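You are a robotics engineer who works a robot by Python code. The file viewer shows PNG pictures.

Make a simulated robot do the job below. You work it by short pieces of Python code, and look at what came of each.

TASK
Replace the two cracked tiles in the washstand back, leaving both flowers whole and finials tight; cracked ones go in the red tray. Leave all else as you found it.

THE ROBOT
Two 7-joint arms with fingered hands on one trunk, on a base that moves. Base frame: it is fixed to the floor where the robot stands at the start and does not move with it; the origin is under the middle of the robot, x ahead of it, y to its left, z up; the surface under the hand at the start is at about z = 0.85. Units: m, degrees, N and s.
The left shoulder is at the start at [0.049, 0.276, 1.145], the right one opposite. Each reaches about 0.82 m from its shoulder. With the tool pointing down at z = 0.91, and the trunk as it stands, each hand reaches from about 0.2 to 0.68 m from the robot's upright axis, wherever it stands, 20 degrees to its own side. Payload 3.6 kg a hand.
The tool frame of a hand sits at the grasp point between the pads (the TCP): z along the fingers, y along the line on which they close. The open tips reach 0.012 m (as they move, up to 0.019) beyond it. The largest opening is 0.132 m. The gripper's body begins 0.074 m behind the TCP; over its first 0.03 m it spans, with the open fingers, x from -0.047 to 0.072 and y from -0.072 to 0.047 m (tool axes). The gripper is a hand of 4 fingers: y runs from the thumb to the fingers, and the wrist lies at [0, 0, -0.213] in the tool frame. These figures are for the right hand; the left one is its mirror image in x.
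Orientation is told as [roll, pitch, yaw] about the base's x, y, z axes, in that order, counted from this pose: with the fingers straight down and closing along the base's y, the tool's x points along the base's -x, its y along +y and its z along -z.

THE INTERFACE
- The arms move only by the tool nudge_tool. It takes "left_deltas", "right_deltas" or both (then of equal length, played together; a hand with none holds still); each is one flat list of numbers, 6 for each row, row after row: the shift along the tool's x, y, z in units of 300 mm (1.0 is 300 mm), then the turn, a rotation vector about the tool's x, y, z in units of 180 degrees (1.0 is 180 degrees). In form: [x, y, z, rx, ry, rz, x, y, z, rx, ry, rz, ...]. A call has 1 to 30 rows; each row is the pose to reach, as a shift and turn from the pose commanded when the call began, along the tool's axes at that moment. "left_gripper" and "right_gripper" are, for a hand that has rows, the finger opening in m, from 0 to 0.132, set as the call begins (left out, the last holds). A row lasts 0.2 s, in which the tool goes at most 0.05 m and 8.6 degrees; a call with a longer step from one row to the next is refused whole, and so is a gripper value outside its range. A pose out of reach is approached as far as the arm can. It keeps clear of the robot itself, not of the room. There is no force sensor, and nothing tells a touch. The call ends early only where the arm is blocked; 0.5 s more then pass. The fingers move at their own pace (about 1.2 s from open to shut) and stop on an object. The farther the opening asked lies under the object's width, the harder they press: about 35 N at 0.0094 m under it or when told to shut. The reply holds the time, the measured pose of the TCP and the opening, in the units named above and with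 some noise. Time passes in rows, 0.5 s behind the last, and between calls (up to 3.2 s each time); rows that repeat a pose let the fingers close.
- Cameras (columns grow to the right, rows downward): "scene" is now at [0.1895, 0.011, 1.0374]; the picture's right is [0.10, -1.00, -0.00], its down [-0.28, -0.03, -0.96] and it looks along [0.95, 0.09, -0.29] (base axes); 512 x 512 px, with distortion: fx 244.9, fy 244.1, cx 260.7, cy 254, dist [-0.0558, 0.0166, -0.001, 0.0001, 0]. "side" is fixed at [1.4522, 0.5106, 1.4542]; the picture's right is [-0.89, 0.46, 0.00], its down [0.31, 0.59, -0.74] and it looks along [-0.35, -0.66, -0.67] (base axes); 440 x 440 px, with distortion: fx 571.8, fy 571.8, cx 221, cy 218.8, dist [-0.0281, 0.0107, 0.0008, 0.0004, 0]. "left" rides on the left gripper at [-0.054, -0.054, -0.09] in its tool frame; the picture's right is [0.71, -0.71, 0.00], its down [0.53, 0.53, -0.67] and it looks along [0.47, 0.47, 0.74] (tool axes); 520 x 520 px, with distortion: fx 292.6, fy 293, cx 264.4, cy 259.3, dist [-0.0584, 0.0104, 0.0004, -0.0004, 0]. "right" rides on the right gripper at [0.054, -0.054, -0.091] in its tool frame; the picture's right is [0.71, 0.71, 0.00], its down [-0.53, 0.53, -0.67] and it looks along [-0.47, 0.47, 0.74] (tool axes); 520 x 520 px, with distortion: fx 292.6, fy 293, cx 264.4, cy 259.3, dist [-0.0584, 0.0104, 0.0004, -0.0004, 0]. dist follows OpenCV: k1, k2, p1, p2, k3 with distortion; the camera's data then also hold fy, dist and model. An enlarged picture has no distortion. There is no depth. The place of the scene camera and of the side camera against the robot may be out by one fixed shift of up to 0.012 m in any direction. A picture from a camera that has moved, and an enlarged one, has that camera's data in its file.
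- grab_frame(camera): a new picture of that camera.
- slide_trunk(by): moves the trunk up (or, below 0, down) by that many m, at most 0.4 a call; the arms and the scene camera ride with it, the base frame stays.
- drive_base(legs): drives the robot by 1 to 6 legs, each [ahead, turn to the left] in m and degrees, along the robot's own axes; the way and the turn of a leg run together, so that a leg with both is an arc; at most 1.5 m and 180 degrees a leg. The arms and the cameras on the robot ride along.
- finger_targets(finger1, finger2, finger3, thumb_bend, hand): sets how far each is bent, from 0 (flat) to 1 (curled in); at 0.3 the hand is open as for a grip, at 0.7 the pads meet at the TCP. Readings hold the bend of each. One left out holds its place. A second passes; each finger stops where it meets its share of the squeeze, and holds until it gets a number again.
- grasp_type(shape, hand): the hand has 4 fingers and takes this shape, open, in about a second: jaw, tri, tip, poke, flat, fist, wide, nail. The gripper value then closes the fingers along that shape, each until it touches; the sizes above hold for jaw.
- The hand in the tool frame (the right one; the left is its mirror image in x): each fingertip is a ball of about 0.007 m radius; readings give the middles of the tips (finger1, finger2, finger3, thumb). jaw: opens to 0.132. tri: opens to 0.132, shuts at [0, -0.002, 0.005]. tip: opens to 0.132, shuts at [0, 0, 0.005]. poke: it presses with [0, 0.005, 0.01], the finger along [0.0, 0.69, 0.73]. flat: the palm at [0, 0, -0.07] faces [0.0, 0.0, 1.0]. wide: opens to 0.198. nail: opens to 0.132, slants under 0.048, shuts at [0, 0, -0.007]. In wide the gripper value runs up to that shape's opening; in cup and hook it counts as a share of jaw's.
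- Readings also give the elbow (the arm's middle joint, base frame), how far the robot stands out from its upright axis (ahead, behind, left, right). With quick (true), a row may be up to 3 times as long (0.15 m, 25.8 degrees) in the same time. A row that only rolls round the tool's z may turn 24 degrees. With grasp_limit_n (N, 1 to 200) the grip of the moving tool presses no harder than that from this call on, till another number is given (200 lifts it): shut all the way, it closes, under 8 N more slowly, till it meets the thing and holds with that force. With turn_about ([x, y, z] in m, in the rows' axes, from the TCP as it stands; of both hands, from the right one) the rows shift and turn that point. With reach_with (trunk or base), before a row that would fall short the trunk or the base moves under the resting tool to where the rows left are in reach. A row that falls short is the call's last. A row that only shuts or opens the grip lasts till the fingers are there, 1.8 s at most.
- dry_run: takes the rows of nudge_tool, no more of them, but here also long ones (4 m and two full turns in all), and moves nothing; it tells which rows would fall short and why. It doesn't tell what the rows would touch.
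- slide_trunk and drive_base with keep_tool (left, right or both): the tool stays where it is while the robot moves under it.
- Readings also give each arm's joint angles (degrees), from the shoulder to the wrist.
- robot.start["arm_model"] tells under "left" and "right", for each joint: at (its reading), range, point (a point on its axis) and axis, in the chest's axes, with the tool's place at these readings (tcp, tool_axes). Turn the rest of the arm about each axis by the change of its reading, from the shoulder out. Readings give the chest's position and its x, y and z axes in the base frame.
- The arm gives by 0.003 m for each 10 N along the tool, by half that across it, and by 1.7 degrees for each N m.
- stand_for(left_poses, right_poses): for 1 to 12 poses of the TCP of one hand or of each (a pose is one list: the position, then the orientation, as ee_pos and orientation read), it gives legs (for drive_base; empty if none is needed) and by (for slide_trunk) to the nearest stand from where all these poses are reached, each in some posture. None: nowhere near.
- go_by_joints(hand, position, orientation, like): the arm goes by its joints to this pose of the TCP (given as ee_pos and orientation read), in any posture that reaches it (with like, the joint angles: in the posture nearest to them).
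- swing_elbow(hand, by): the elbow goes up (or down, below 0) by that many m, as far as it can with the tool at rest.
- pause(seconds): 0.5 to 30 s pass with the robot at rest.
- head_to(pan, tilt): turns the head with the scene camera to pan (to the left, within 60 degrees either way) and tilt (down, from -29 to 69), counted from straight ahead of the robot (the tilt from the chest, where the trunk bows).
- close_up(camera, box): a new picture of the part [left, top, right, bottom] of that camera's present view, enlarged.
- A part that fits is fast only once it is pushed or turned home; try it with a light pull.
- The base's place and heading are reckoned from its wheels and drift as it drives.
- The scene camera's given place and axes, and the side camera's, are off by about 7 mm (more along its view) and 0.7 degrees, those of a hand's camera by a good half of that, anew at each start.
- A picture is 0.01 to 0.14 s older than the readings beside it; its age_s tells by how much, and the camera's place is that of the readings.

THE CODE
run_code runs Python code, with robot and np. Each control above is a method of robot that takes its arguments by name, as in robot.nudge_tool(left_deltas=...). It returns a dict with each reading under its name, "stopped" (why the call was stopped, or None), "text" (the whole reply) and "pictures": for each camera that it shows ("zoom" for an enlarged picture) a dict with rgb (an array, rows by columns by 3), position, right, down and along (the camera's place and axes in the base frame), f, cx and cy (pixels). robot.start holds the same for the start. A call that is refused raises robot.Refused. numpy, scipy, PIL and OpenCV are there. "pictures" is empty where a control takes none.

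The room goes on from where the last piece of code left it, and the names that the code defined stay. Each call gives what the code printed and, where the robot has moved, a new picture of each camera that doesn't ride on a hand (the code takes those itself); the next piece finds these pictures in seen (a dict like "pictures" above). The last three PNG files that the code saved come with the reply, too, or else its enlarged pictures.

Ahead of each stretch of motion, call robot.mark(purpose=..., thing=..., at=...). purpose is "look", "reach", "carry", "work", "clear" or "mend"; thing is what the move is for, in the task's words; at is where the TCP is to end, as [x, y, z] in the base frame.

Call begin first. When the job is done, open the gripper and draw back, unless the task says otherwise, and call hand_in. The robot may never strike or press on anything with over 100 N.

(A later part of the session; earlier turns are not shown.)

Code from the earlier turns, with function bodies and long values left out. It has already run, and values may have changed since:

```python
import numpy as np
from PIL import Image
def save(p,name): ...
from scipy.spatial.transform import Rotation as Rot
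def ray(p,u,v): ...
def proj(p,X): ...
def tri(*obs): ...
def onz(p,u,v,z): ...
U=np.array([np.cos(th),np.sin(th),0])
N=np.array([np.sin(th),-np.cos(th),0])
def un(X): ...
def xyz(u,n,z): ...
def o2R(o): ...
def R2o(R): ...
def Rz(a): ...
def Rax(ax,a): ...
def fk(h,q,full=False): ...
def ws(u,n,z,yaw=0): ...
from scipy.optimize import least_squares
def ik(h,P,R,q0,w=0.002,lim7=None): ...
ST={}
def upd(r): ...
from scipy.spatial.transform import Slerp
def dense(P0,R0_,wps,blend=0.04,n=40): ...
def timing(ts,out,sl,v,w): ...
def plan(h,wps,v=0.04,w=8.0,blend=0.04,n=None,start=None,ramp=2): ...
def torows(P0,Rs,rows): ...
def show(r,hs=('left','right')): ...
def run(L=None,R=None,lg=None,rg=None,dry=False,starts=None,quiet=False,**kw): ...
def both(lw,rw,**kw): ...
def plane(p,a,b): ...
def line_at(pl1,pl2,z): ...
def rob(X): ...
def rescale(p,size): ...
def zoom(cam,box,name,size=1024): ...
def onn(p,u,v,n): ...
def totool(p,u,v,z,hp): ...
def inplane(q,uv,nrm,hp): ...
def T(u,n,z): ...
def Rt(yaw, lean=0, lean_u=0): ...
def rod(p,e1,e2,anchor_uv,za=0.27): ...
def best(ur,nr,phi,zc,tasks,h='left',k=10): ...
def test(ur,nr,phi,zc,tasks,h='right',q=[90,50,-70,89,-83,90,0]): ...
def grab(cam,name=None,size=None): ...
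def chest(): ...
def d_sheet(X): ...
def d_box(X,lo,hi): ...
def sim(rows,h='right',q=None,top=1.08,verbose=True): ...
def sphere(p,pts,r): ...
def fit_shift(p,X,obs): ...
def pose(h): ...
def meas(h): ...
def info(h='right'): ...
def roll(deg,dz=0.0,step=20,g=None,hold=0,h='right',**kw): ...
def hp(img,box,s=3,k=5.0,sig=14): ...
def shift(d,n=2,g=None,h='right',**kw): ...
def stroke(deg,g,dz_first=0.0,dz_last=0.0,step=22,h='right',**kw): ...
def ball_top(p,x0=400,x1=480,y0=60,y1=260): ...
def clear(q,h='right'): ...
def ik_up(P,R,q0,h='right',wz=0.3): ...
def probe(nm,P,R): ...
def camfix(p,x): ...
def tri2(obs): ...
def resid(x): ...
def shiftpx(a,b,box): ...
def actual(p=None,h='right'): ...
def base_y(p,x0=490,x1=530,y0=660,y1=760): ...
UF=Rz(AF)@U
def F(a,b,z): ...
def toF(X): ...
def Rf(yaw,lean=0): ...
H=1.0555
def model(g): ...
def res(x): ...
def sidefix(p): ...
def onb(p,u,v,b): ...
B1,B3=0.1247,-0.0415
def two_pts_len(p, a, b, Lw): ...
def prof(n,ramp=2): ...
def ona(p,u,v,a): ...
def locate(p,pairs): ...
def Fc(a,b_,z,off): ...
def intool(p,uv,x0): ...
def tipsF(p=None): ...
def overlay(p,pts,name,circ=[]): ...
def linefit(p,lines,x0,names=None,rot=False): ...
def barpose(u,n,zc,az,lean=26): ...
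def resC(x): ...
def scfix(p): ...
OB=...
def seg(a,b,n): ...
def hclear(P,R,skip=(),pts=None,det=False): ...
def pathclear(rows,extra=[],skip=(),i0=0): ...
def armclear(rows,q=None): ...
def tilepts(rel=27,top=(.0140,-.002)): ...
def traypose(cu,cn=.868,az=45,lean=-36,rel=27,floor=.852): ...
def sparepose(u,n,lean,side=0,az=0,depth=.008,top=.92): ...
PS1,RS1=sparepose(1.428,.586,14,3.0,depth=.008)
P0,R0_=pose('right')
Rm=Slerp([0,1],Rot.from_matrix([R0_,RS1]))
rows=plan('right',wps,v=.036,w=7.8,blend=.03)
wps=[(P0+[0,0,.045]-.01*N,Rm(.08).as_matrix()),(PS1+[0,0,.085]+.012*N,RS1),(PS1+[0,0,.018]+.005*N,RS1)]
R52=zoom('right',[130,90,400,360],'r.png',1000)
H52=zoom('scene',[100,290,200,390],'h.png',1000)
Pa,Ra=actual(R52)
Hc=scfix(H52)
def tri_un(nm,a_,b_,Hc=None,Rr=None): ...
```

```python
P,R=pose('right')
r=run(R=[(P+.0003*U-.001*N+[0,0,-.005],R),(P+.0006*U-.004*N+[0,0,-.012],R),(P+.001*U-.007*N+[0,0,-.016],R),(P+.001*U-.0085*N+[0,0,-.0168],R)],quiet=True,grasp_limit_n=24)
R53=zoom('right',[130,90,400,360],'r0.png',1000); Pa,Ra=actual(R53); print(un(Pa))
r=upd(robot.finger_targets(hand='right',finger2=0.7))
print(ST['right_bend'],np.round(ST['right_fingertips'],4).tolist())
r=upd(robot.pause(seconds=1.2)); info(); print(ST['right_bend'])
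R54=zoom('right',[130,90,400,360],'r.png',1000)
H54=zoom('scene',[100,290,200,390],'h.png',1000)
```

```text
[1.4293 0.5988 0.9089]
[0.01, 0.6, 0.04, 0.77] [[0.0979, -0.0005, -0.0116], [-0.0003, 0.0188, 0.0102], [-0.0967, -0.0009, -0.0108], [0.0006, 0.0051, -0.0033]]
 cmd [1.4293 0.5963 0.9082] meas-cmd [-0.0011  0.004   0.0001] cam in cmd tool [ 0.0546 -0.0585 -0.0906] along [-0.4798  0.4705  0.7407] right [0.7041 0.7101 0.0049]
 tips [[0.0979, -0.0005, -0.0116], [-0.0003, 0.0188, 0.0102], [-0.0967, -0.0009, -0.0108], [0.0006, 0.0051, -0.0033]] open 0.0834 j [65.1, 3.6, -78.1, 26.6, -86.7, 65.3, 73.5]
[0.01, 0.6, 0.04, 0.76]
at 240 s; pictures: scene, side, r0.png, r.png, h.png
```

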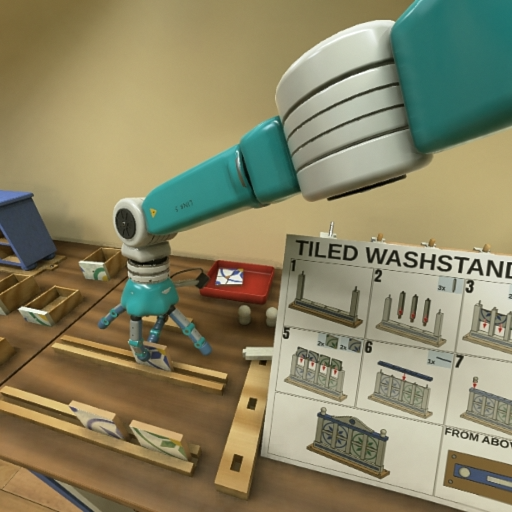

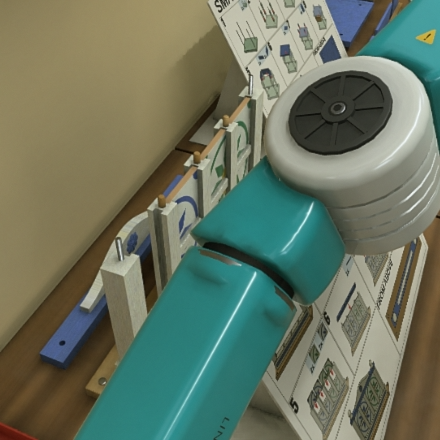

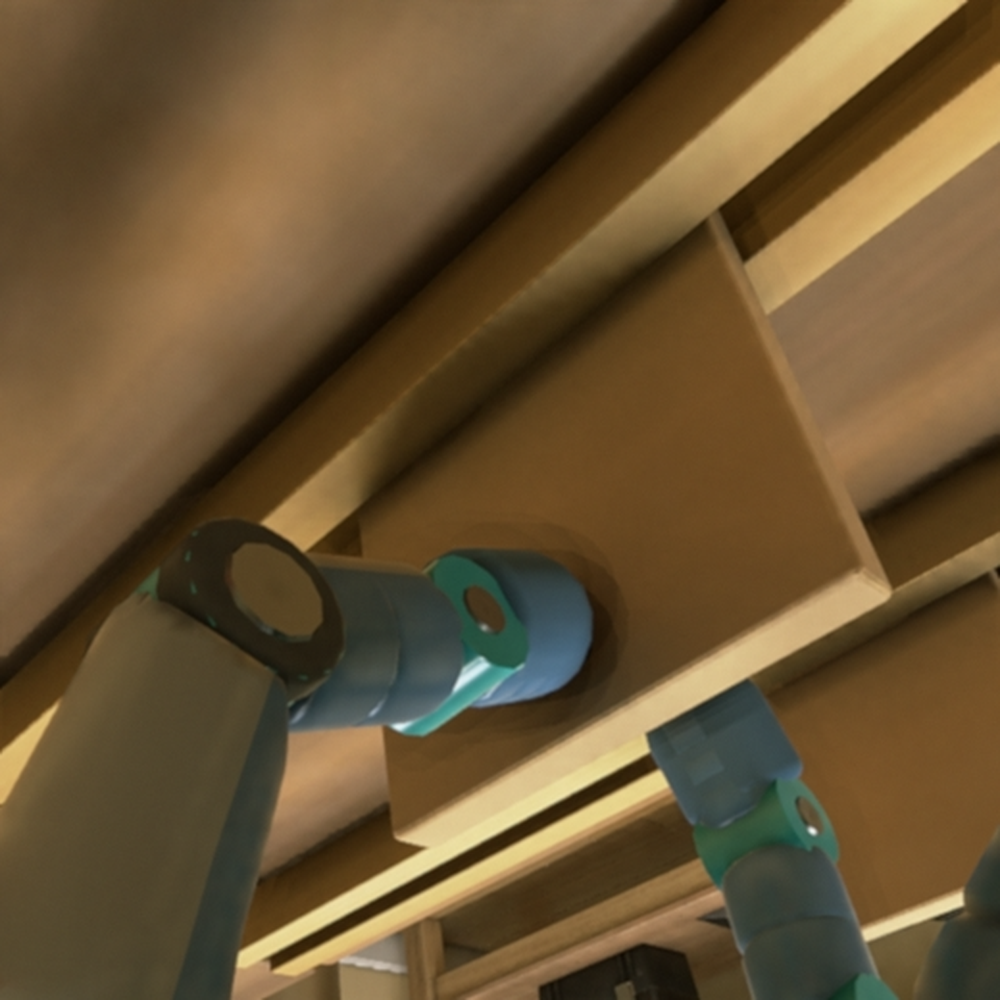

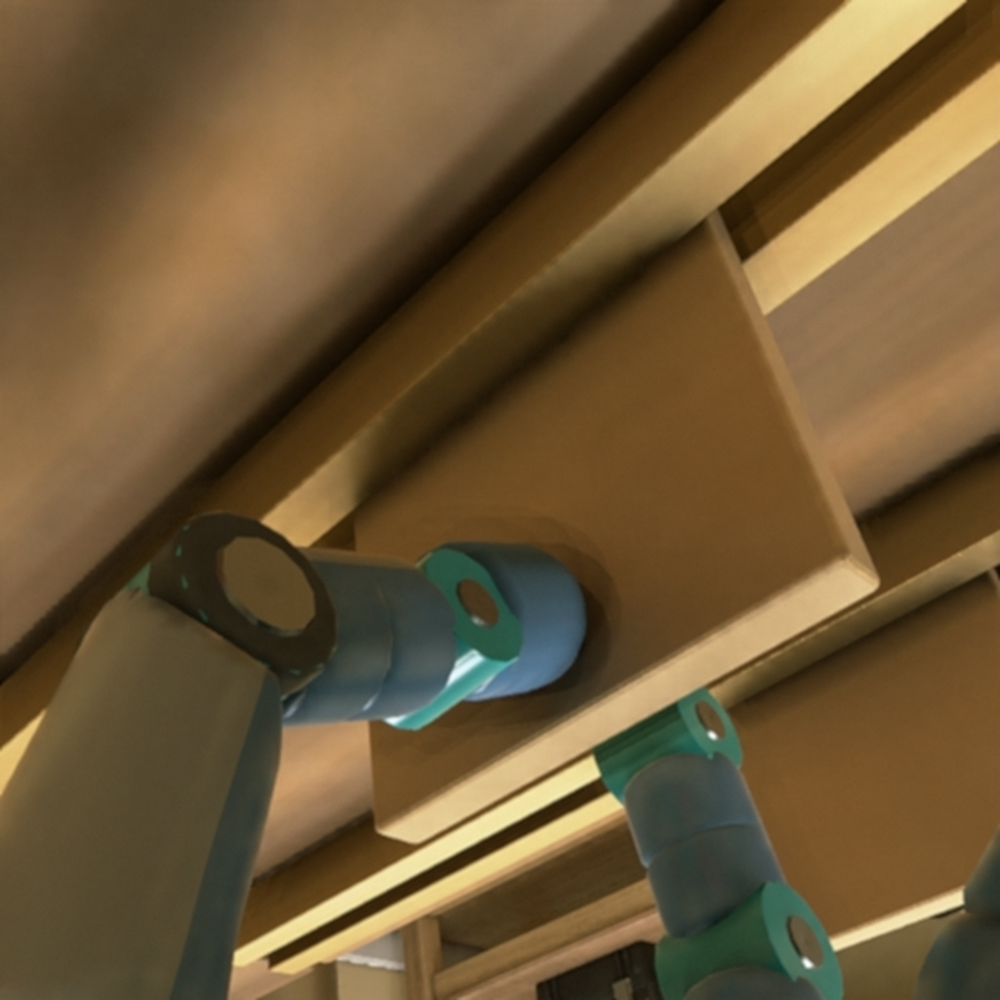

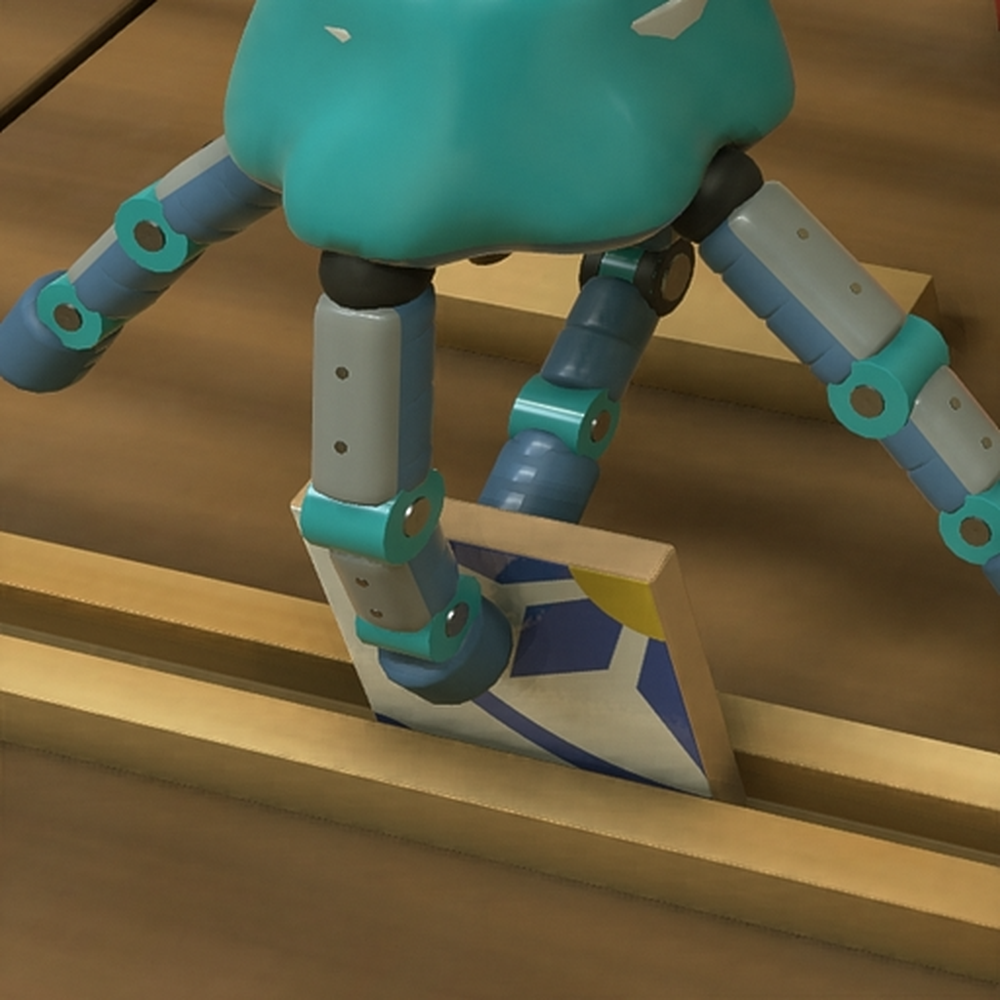

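```python
robot.mark(purpose='carry',thing='blue spare tile, into the lower place of bay 1',at=[float(x) for x in F(.127,.012,.957)])
r=shift([0,0,.021],5); info(); print(ST['right_bend'])
R55=zoom('right',[130,90,400,360],'r.png',1000)
H55=zoom('scene',[100,290,200,390],'h.png',1000)
```

```text
cmd [1.4293 0.5963 0.9292] meas-cmd [-0.0012  0.001   0.001 ] cam in cmd tool [ 0.0551 -0.0548 -0.0907] along [-0.4781  0.4684  0.7429] right [0.7035 0.7106 0.0048]
 tips [[0.0979, -0.0005, -0.0116], [-0.0004, 0.0176, 0.0087], [-0.0967, -0.0009, -0.0108], [0.0006, 0.0051, -0.0033]] open 0.0835 j [66.1, 9.1, -79.0, 38.0, -87.7, 66.2, 80.6]
[0.01, 0.61, 0.04, 0.77]
at 242 s; pictures: scene, side, r.png, h.png
```

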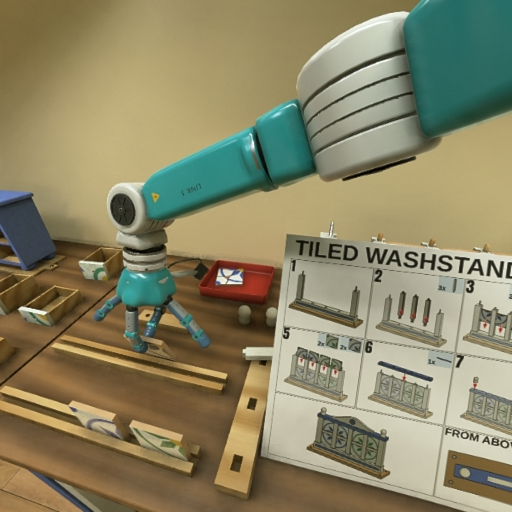

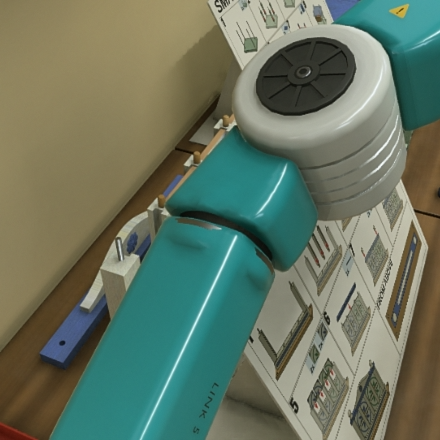

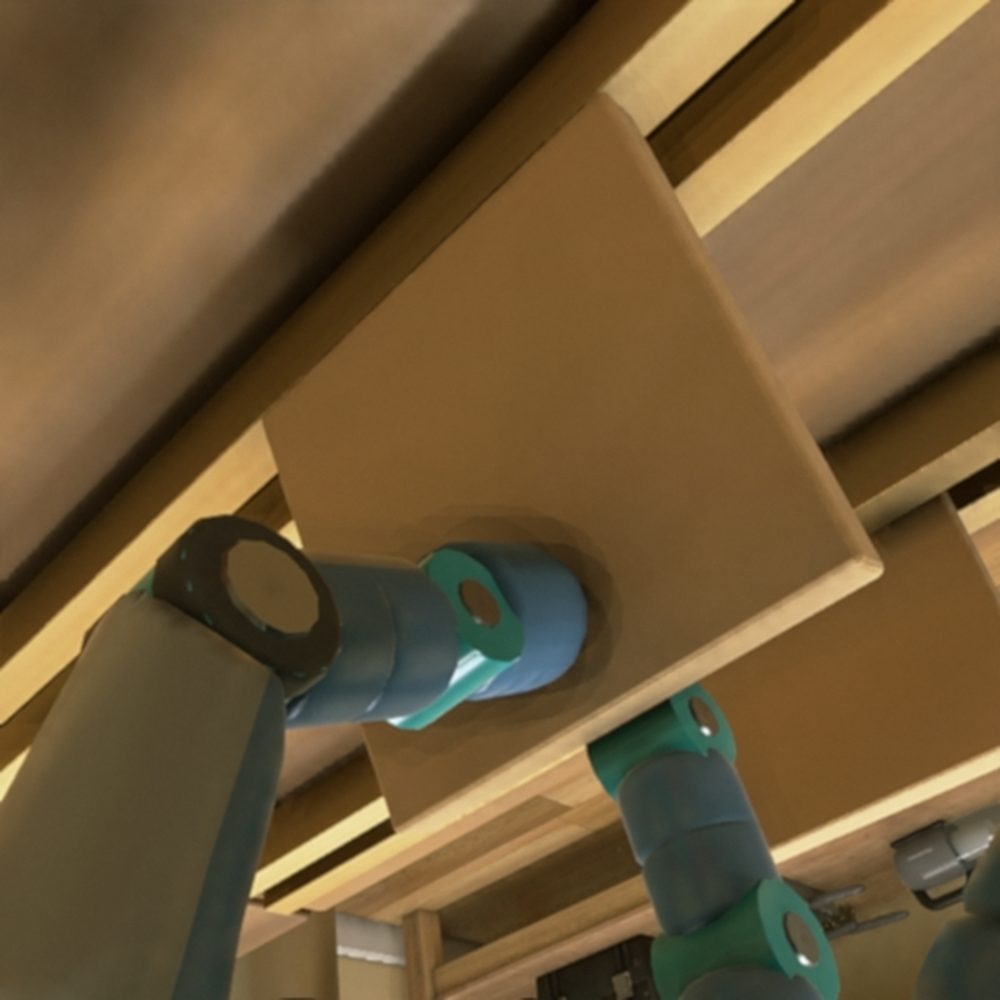

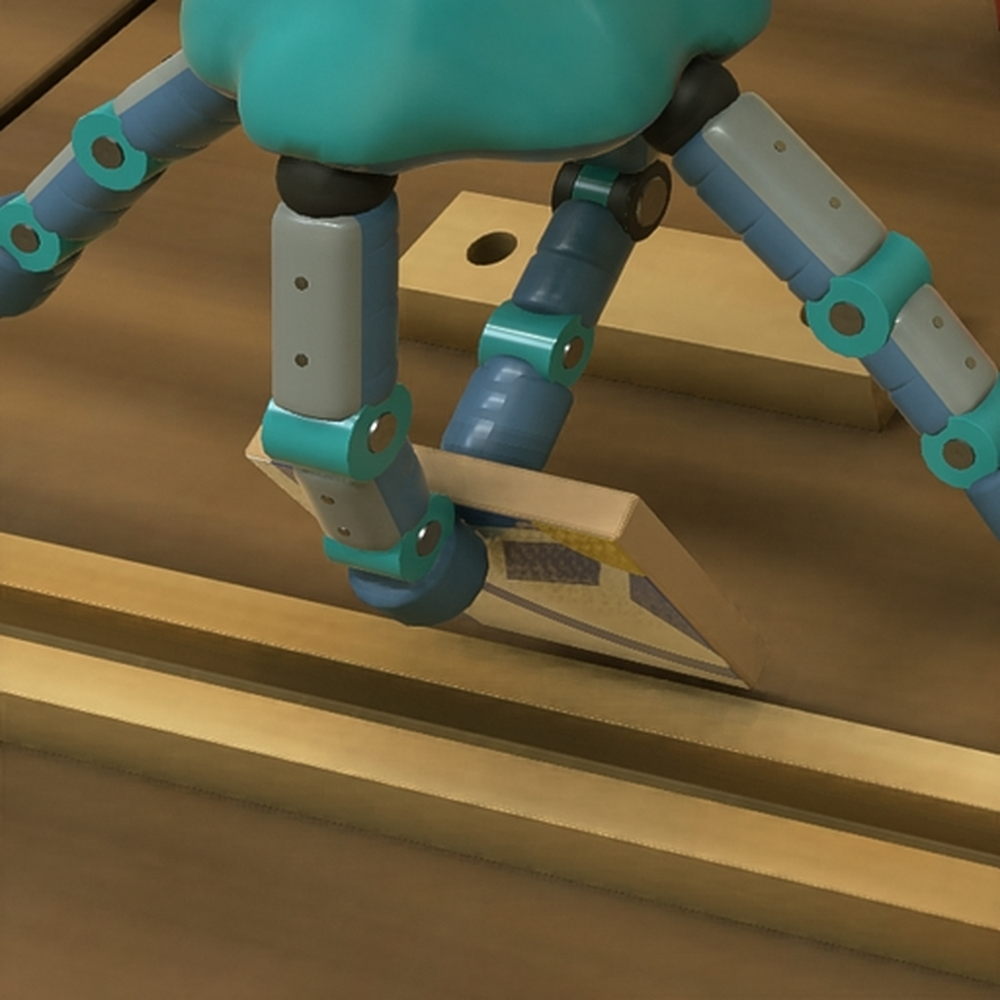

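```python
TW,TT=0.0686,0.0074
def tilecorner(x,sx,sy,sz):
    # x: top-edge centre in tool (3), rel lean, in-plane turn, yaw (deg). sx:+1 = tool +x (right), sy:+1 = front (finger side), sz: 0 top,1 bottom
    Rr=Rot.from_euler('xyz',[x[3],x[4],x[5]],degrees=True).as_matrix()
    return np.array(x[:3])+Rr@np.array([sx*TW/2,sy*TT/2,sz*TW])
def fittile(p,obs,x0=(0,.02,-.006,28,0,0),extra=None):
    Pa,Ra=actual(p)
    def res(x):
        o=[proj(p,Pa+Ra@tilecorner(x,*c))[0]-np.array(uv) for c,uv in obs]
        if extra: o+=[(proj(extra[0],Pa+Ra@tilecorner(x,*c))[0]-np.array(uv))*extra[2] for c,uv in extra[1]]
        return np.concatenate(o)
    s=least_squares(res,x0,x_scale=[1e-3]*3+[1]*3); print('tile in tool',(s.x[:3]*1000).round(1),'angles',s.x[3:].round(2),'res',np.abs(res(s.x)).max().round(1)); return s.x
obsR=[((1,-1,0),(863,553)),((1,1,0),(885,571)),((1,-1,1),(600,89)),((-1,-1,1),(261,415)),((-1,-1,0),(395,831))]
x=fittile(R55,obsR)
XT1=fittile(R55,obsR,extra=(scfix(H55),[((1,-1,0),(639,494)),((1,1,0),(618,540)),((-1,1,0),(245,454)),((1,1,1),(750,689))],.5))
for nm,uv,x0 in [('f2PIP',(801,937),.009),('f2DIP',(704,716),.008),('thDIP',(479,602),.008)]: print(nm,intool(R55,uv,x0).round(4))
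x=fittile(R54,[((1,-1,0),(848,555)),((1,1,0),(880,585)),((-1,-1,0),(376,831)),((-1,1,0),(417,845))],extra=(scfix(H54),[((1,-1,0),(676,544)),((1,1,0),(653,584)),((-1,1,0),(291,505))],.5))
```

```text
tile in tool [-0.4 18.9 -4.8] angles [31.53  2.01  1.59] res 3.8
tile in tool [ 0.2 17.5 -6.4] angles [30.45  2.4   0.88] res 5.8
f2PIP [ 0.009   0.0333 -0.0323]
f2DIP [ 0.008   0.0249 -0.0068]
thDIP [ 0.008  -0.0111 -0.0162]
tile in tool [-0.3 15.4 -8.7] angles [14.06  3.5   0.66] res 3.4
at 242 s; pictures: none, as the robot has not moved
```

```python
W=zoom('scene',[85,160,195,270],'h.png',1000); Wc=scfix(W)
c0,Rc=chest(); q=ST['right_joint angles']
def j6axis(q):
    p1,R1,pts=fk('right',q,True); q2=np.array(q,float); q2[5]+=1; p2,R2=fk('right',q2)[:2]
    ax=Rot.from_matrix(R2@R1.T).as_rotvec(); return Rc@pts[5]+c0,Rc@ax/np.linalg.norm(ax)
wr,ax=j6axis(q); print(un(wr),un(ax),'wrist by tool',un(pose('right')[0]-.213*pose('right')[1][:,2]))
e1=np.cross(ax,[0,0,1]); e1/=np.linalg.norm(e1); e2=np.cross(ax,e1)
wr=pose('right')[0]-.213*pose('right')[1][:,2]
overlay(Wc,[wr+ax*s_+.04*(np.cos(t)*e1+np.sin(t)*e2) for s_ in(-.035,.035) for t in np.linspace(0,6.28,24)]+[wr+ax*s_ for s_ in np.arange(-.05,.051,.01)],'h.png')
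HW=zoom('scene',[0,200,300,330],'w.png',1200); HWc=scfix(HW)
```

```text
[1.4154 0.6493 1.1384] [ 0.1557 -0.957   0.2448] wrist by tool [1.4184 0.6479 1.1356]
at 242 s; pictures: h.png, w.png
```

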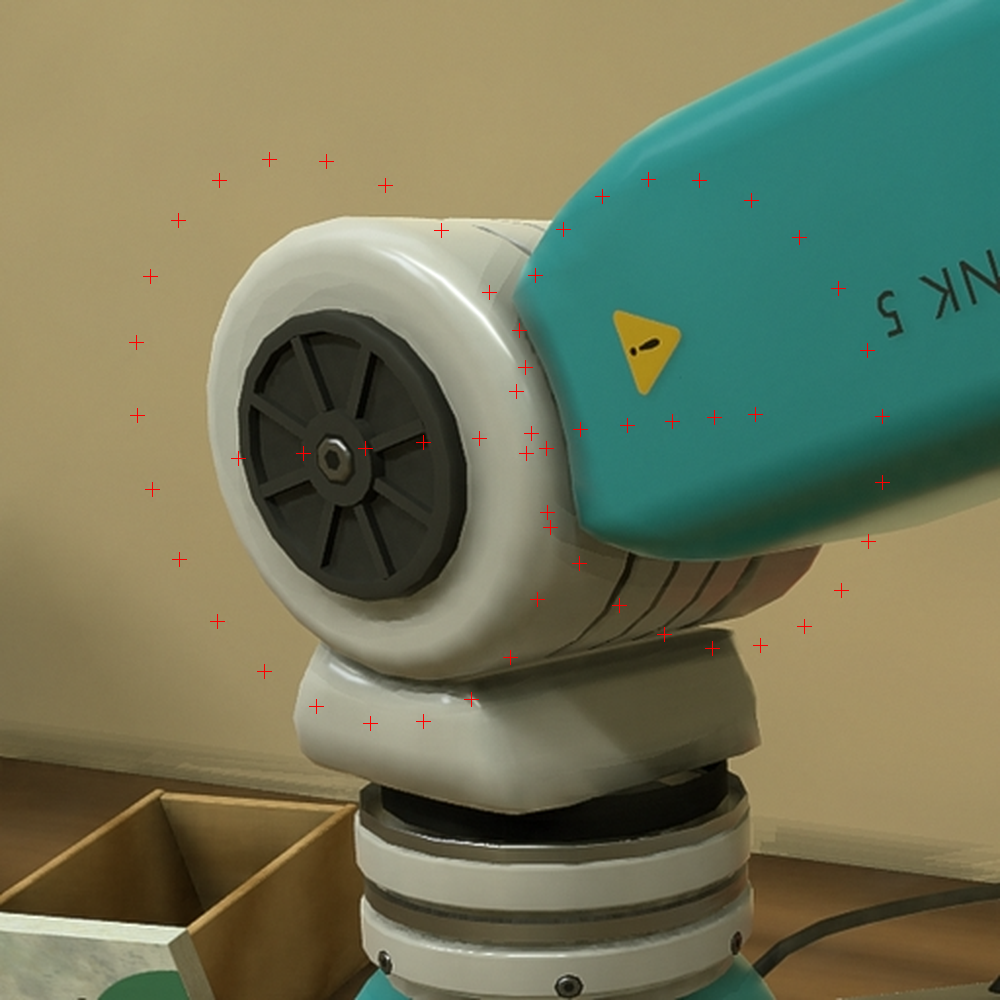

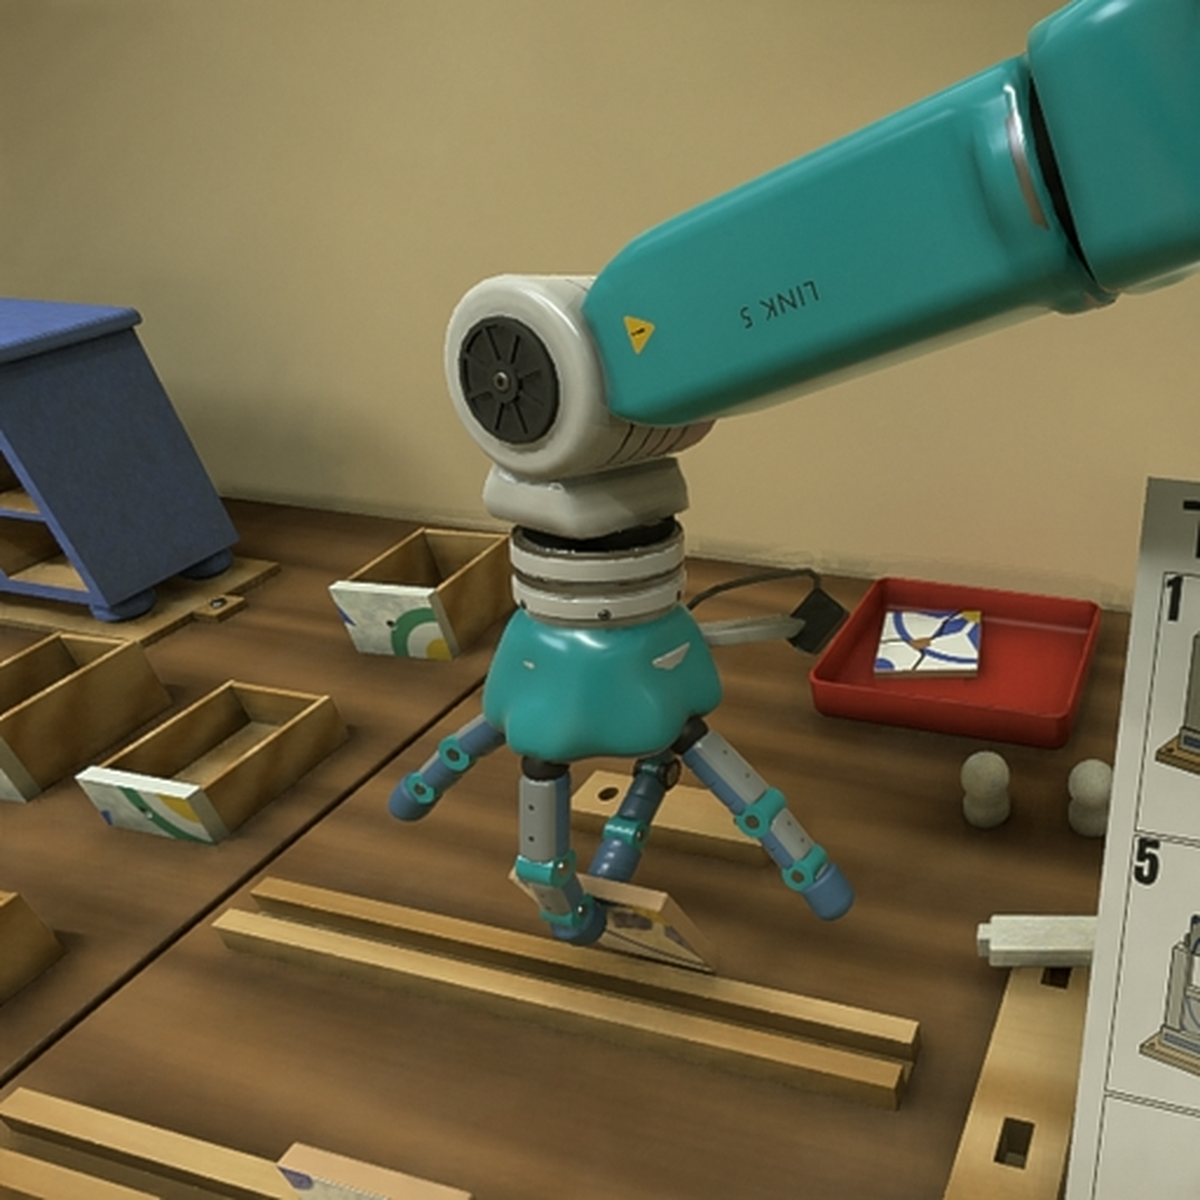

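```python
print([un(onz(HWc,*uv,.848)).round(3).tolist() for uv in[(230,499),(760,562),(1120,612)]])
OFFC=np.array([-.003,.0045,.002])   # camera-consistent TCP minus CMD, in frame axes, near bay 1
def tilehand(xt,a,zbot,dlean=0,off=OFFC,b=0):
    Rr=Rot.from_euler('xyz',xt[3:],degrees=True).as_matrix()
    R=Rax(UF,dlean)@Rf(90,0)@Rr.T
    bot=np.array(xt[:3])+Rr@np.array([0,0,TW])
    return F(a-off[0],b-off[1],zbot-off[2])-R@bot,R
XT1=np.array([0,.0185,-.0053,31.0,2.2,1.2])
PE,RE=tilehand(XT1,B1,H+.005,dlean=-.5)
print(toF(PE),[toF(PE+RE@np.array(t)).round(4).tolist() for t in ST['right_fingertips']],'wrist',un(PE-.213*RE[:,2]))
P0,R0_=pose('right'); del OB['blue']
Rm=Slerp([0,1],Rot.from_matrix([R0_,RE]))
wps=[(P0+[0,0,.06]-.005*U,Rm(.3).as_matrix()),(T(1.33,.70,1.13),RE),(PE+[0,0,.05]+.06*U-.005*N,RE),(PE+[0,0,.05],RE),(PE,RE)]
rows=plan('right',wps,v=.028,w=6,blend=.03)
tl=[(tilecorner(XT1,sx,0,sz),.004) for sx in(-1,1) for sz in(0,1)]
print(len(rows),armclear(rows),pathclear(rows[:-3],extra=tl)); print([un(p_).round(3).tolist() for p_,_ in rows]); sim(rows,top=1.056)
```

```text
[[2.107, 0.965, 0.848], [1.568, 0.969, 0.848], [1.265, 0.962, 0.848]]
[0.1283 0.0082 1.1132] [[0.03, 0.0143, 1.1186], [0.1287, -0.0114, 1.1146], [0.2245, 0.0145, 1.1262], [0.1275, 0.0054, 1.1186]] wrist [1.1039 0.8944 1.2966]
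22 ((0.057, 0), np.float64(0.0), array([ 57.,  71., -65.,  77., -63.,  91.,  58.])) {'brack': (0.012, 0), 'frame': (0.016, 15), 'wall': (0.015, 18)}
[[1.429, 0.596, 0.938], [1.427, 0.596, 0.956], [1.423, 0.599, 0.982], [1.414, 0.608, 1.005], [1.401, 0.622, 1.024], [1.388, 0.636, 1.043], [1.376, 0.65, 1.062], [1.363, 0.664, 1.081], [1.35, 0.677, 1.099], [1.337, 0.691, 1.118], [1.319, 0.705, 1.131], [1.296, 0.718, 1.137], [1.273, 0.73, 1.142], [1.25, 0.742, 1.147], [1.226, 0.754, 1.152], [1.203, 0.766, 1.157], [1.179, 0.777, 1.161], [1.153, 0.783, 1.163], [1.127, 0.785, 1.161], [1.113, 0.786, 1.14], [1.113, 0.787, 1.122], [1.113, 0.787, 1.113]]
end q [ 57.  71. -65.  77. -63.  91.  58.] elbow [0.8714 0.7334 1.3582] {'reach': (-0.0, 21), 'ang': (-0.0, 21), 'jmargin': (18.885, 17), 'fore-wall': (0.018, 21), 'hand-wall': (0.038, 19), 'cam-wall': (0.037, 19)}
at 242 s; pictures: none, as the robot has not moved
```

```python
wps=[(P0+[0,0,.06]-.005*U,Rm(.3).as_matrix()),(T(1.33,.70,1.13),RE),(PE+[0,0,.062]+.06*U-.005*N,RE),(PE+[0,0,.062]-.002*U,RE),(PE,RE)]
rows=plan('right',wps,v=.028,w=6,blend=.025); print([un(p_).round(3).tolist() for p_,_ in rows[-7:]])
r=run(R=rows); info(); print(ST['right_bend'])
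R56=zoom('right',[130,90,400,360],'r.png',1000)
D56=zoom('side',[80,140,220,280],'s.png',1000)
H56=zoom('scene',[315,170,405,260],'h.png',900)
```

```text
[[1.194, 0.771, 1.169], [1.169, 0.78, 1.174], [1.142, 0.784, 1.175], [1.116, 0.786, 1.167], [1.112, 0.787, 1.141], [1.113, 0.787, 1.122], [1.113, 0.787, 1.113]]
t 247.1 stopped None
right unz [1.1113 0.7873 1.1141] ori [30.4 -2.6 38.8] open 0.0835 fingers bend [0.01, 0.61, 0.04, 0.77] q [55.5, 71.7, -62.4, 77.7, -64.2, 91.9, 59.2]
 cmd [1.1132 0.7865 1.1132] meas-cmd [-0.0019  0.0008  0.0009] cam in cmd tool [ 0.0562 -0.053  -0.0919] along [-0.4789  0.4704  0.7412] right [0.7047 0.7095 0.0051]
 tips [[0.0979, -0.0005, -0.0116], [-0.0004, 0.0176, 0.0087], [-0.0967, -0.0009, -0.0108], [0.0006, 0.0051, -0.0033]] open 0.0835 j [55.5, 71.7, -62.4, 77.7, -64.2, 91.9, 59.2]
[0.01, 0.61, 0.04, 0.77]
at 247 s; pictures: scene, side, r.png, s.png, h.png
```

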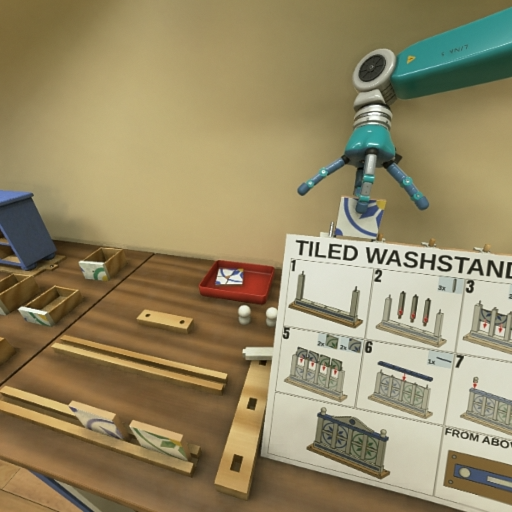

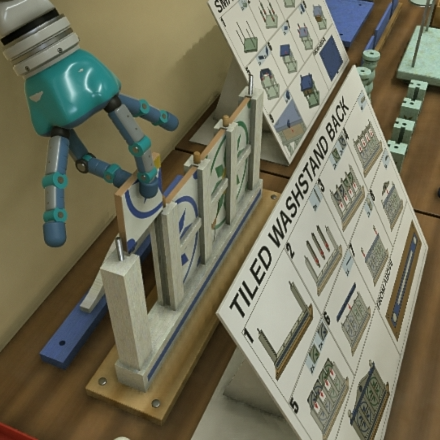

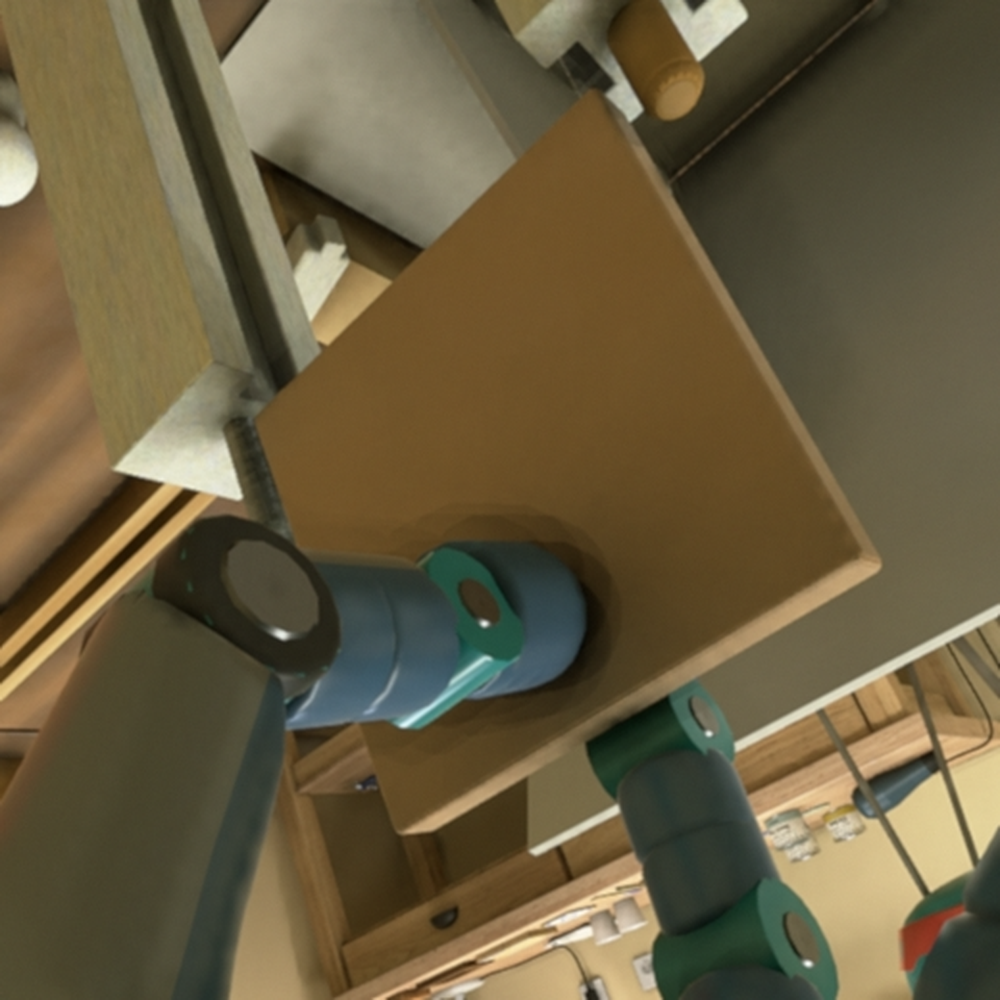

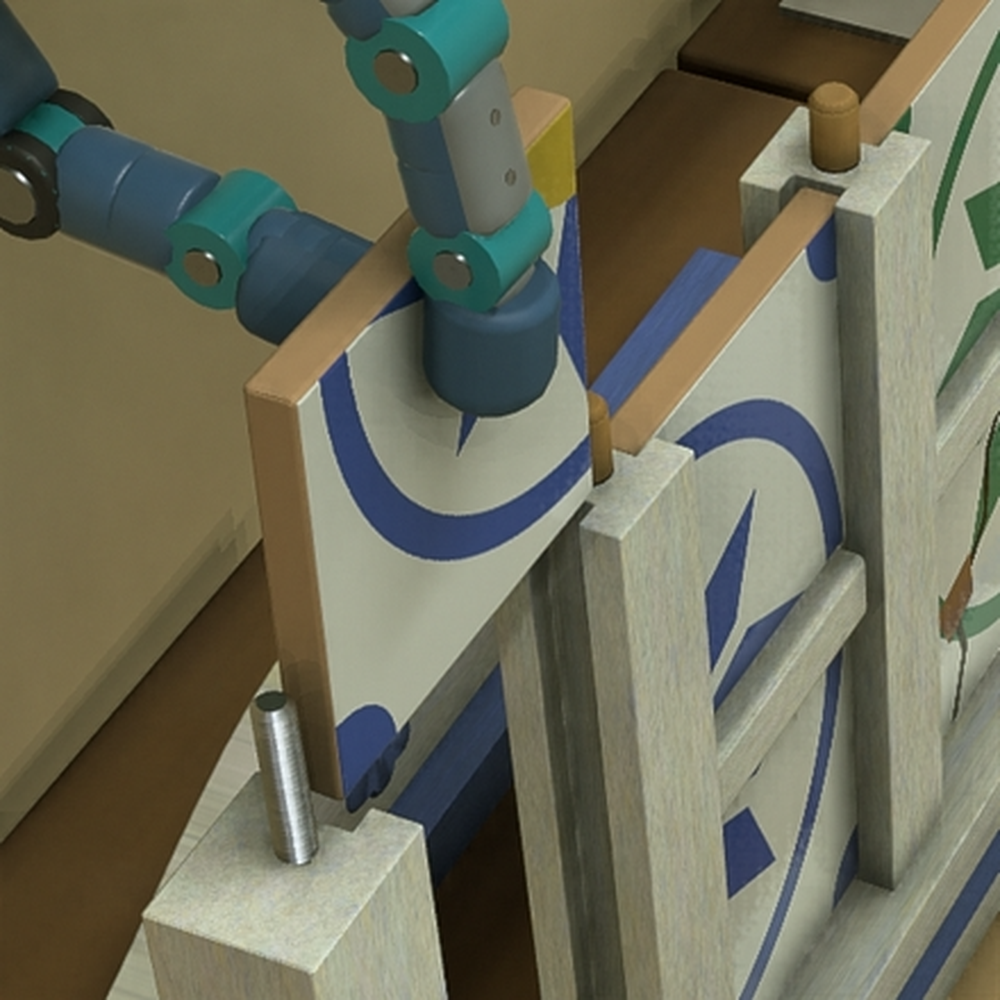

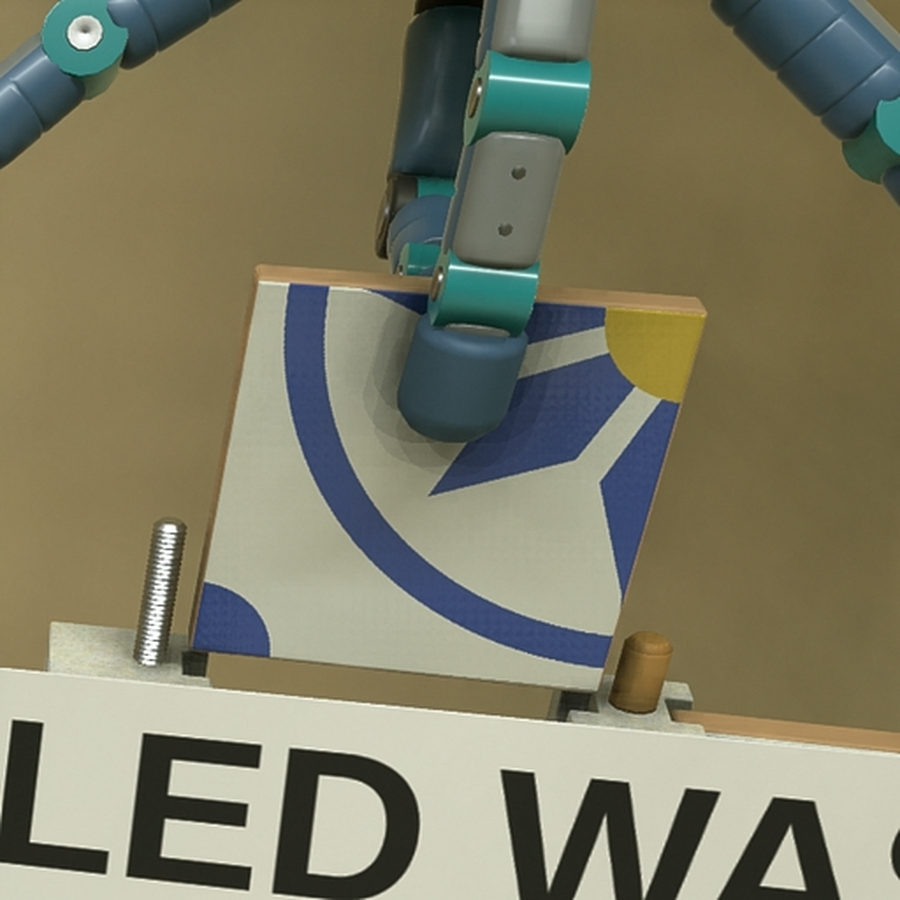

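```python
HA_=zoom('scene',[325,222,391,252],None,1320); save(HA_,'h.png')
RA_=zoom('right',[255,75,335,145],None,800); RB_=zoom('right',[160,160,240,230],None,800)
Image.fromarray(np.concatenate([RB_['rgb'],RA_['rgb']],1)).save('r.png')
DA_=zoom('side',[140,185,190,235],None,700); DB_=zoom('side',[100,225,150,275],None,700)
Image.fromarray(np.concatenate([DB_['rgb'],DA_['rgb']],1)).save('s.png')
```

```text
at 247 s; pictures: h.png, r.png, s.png
```

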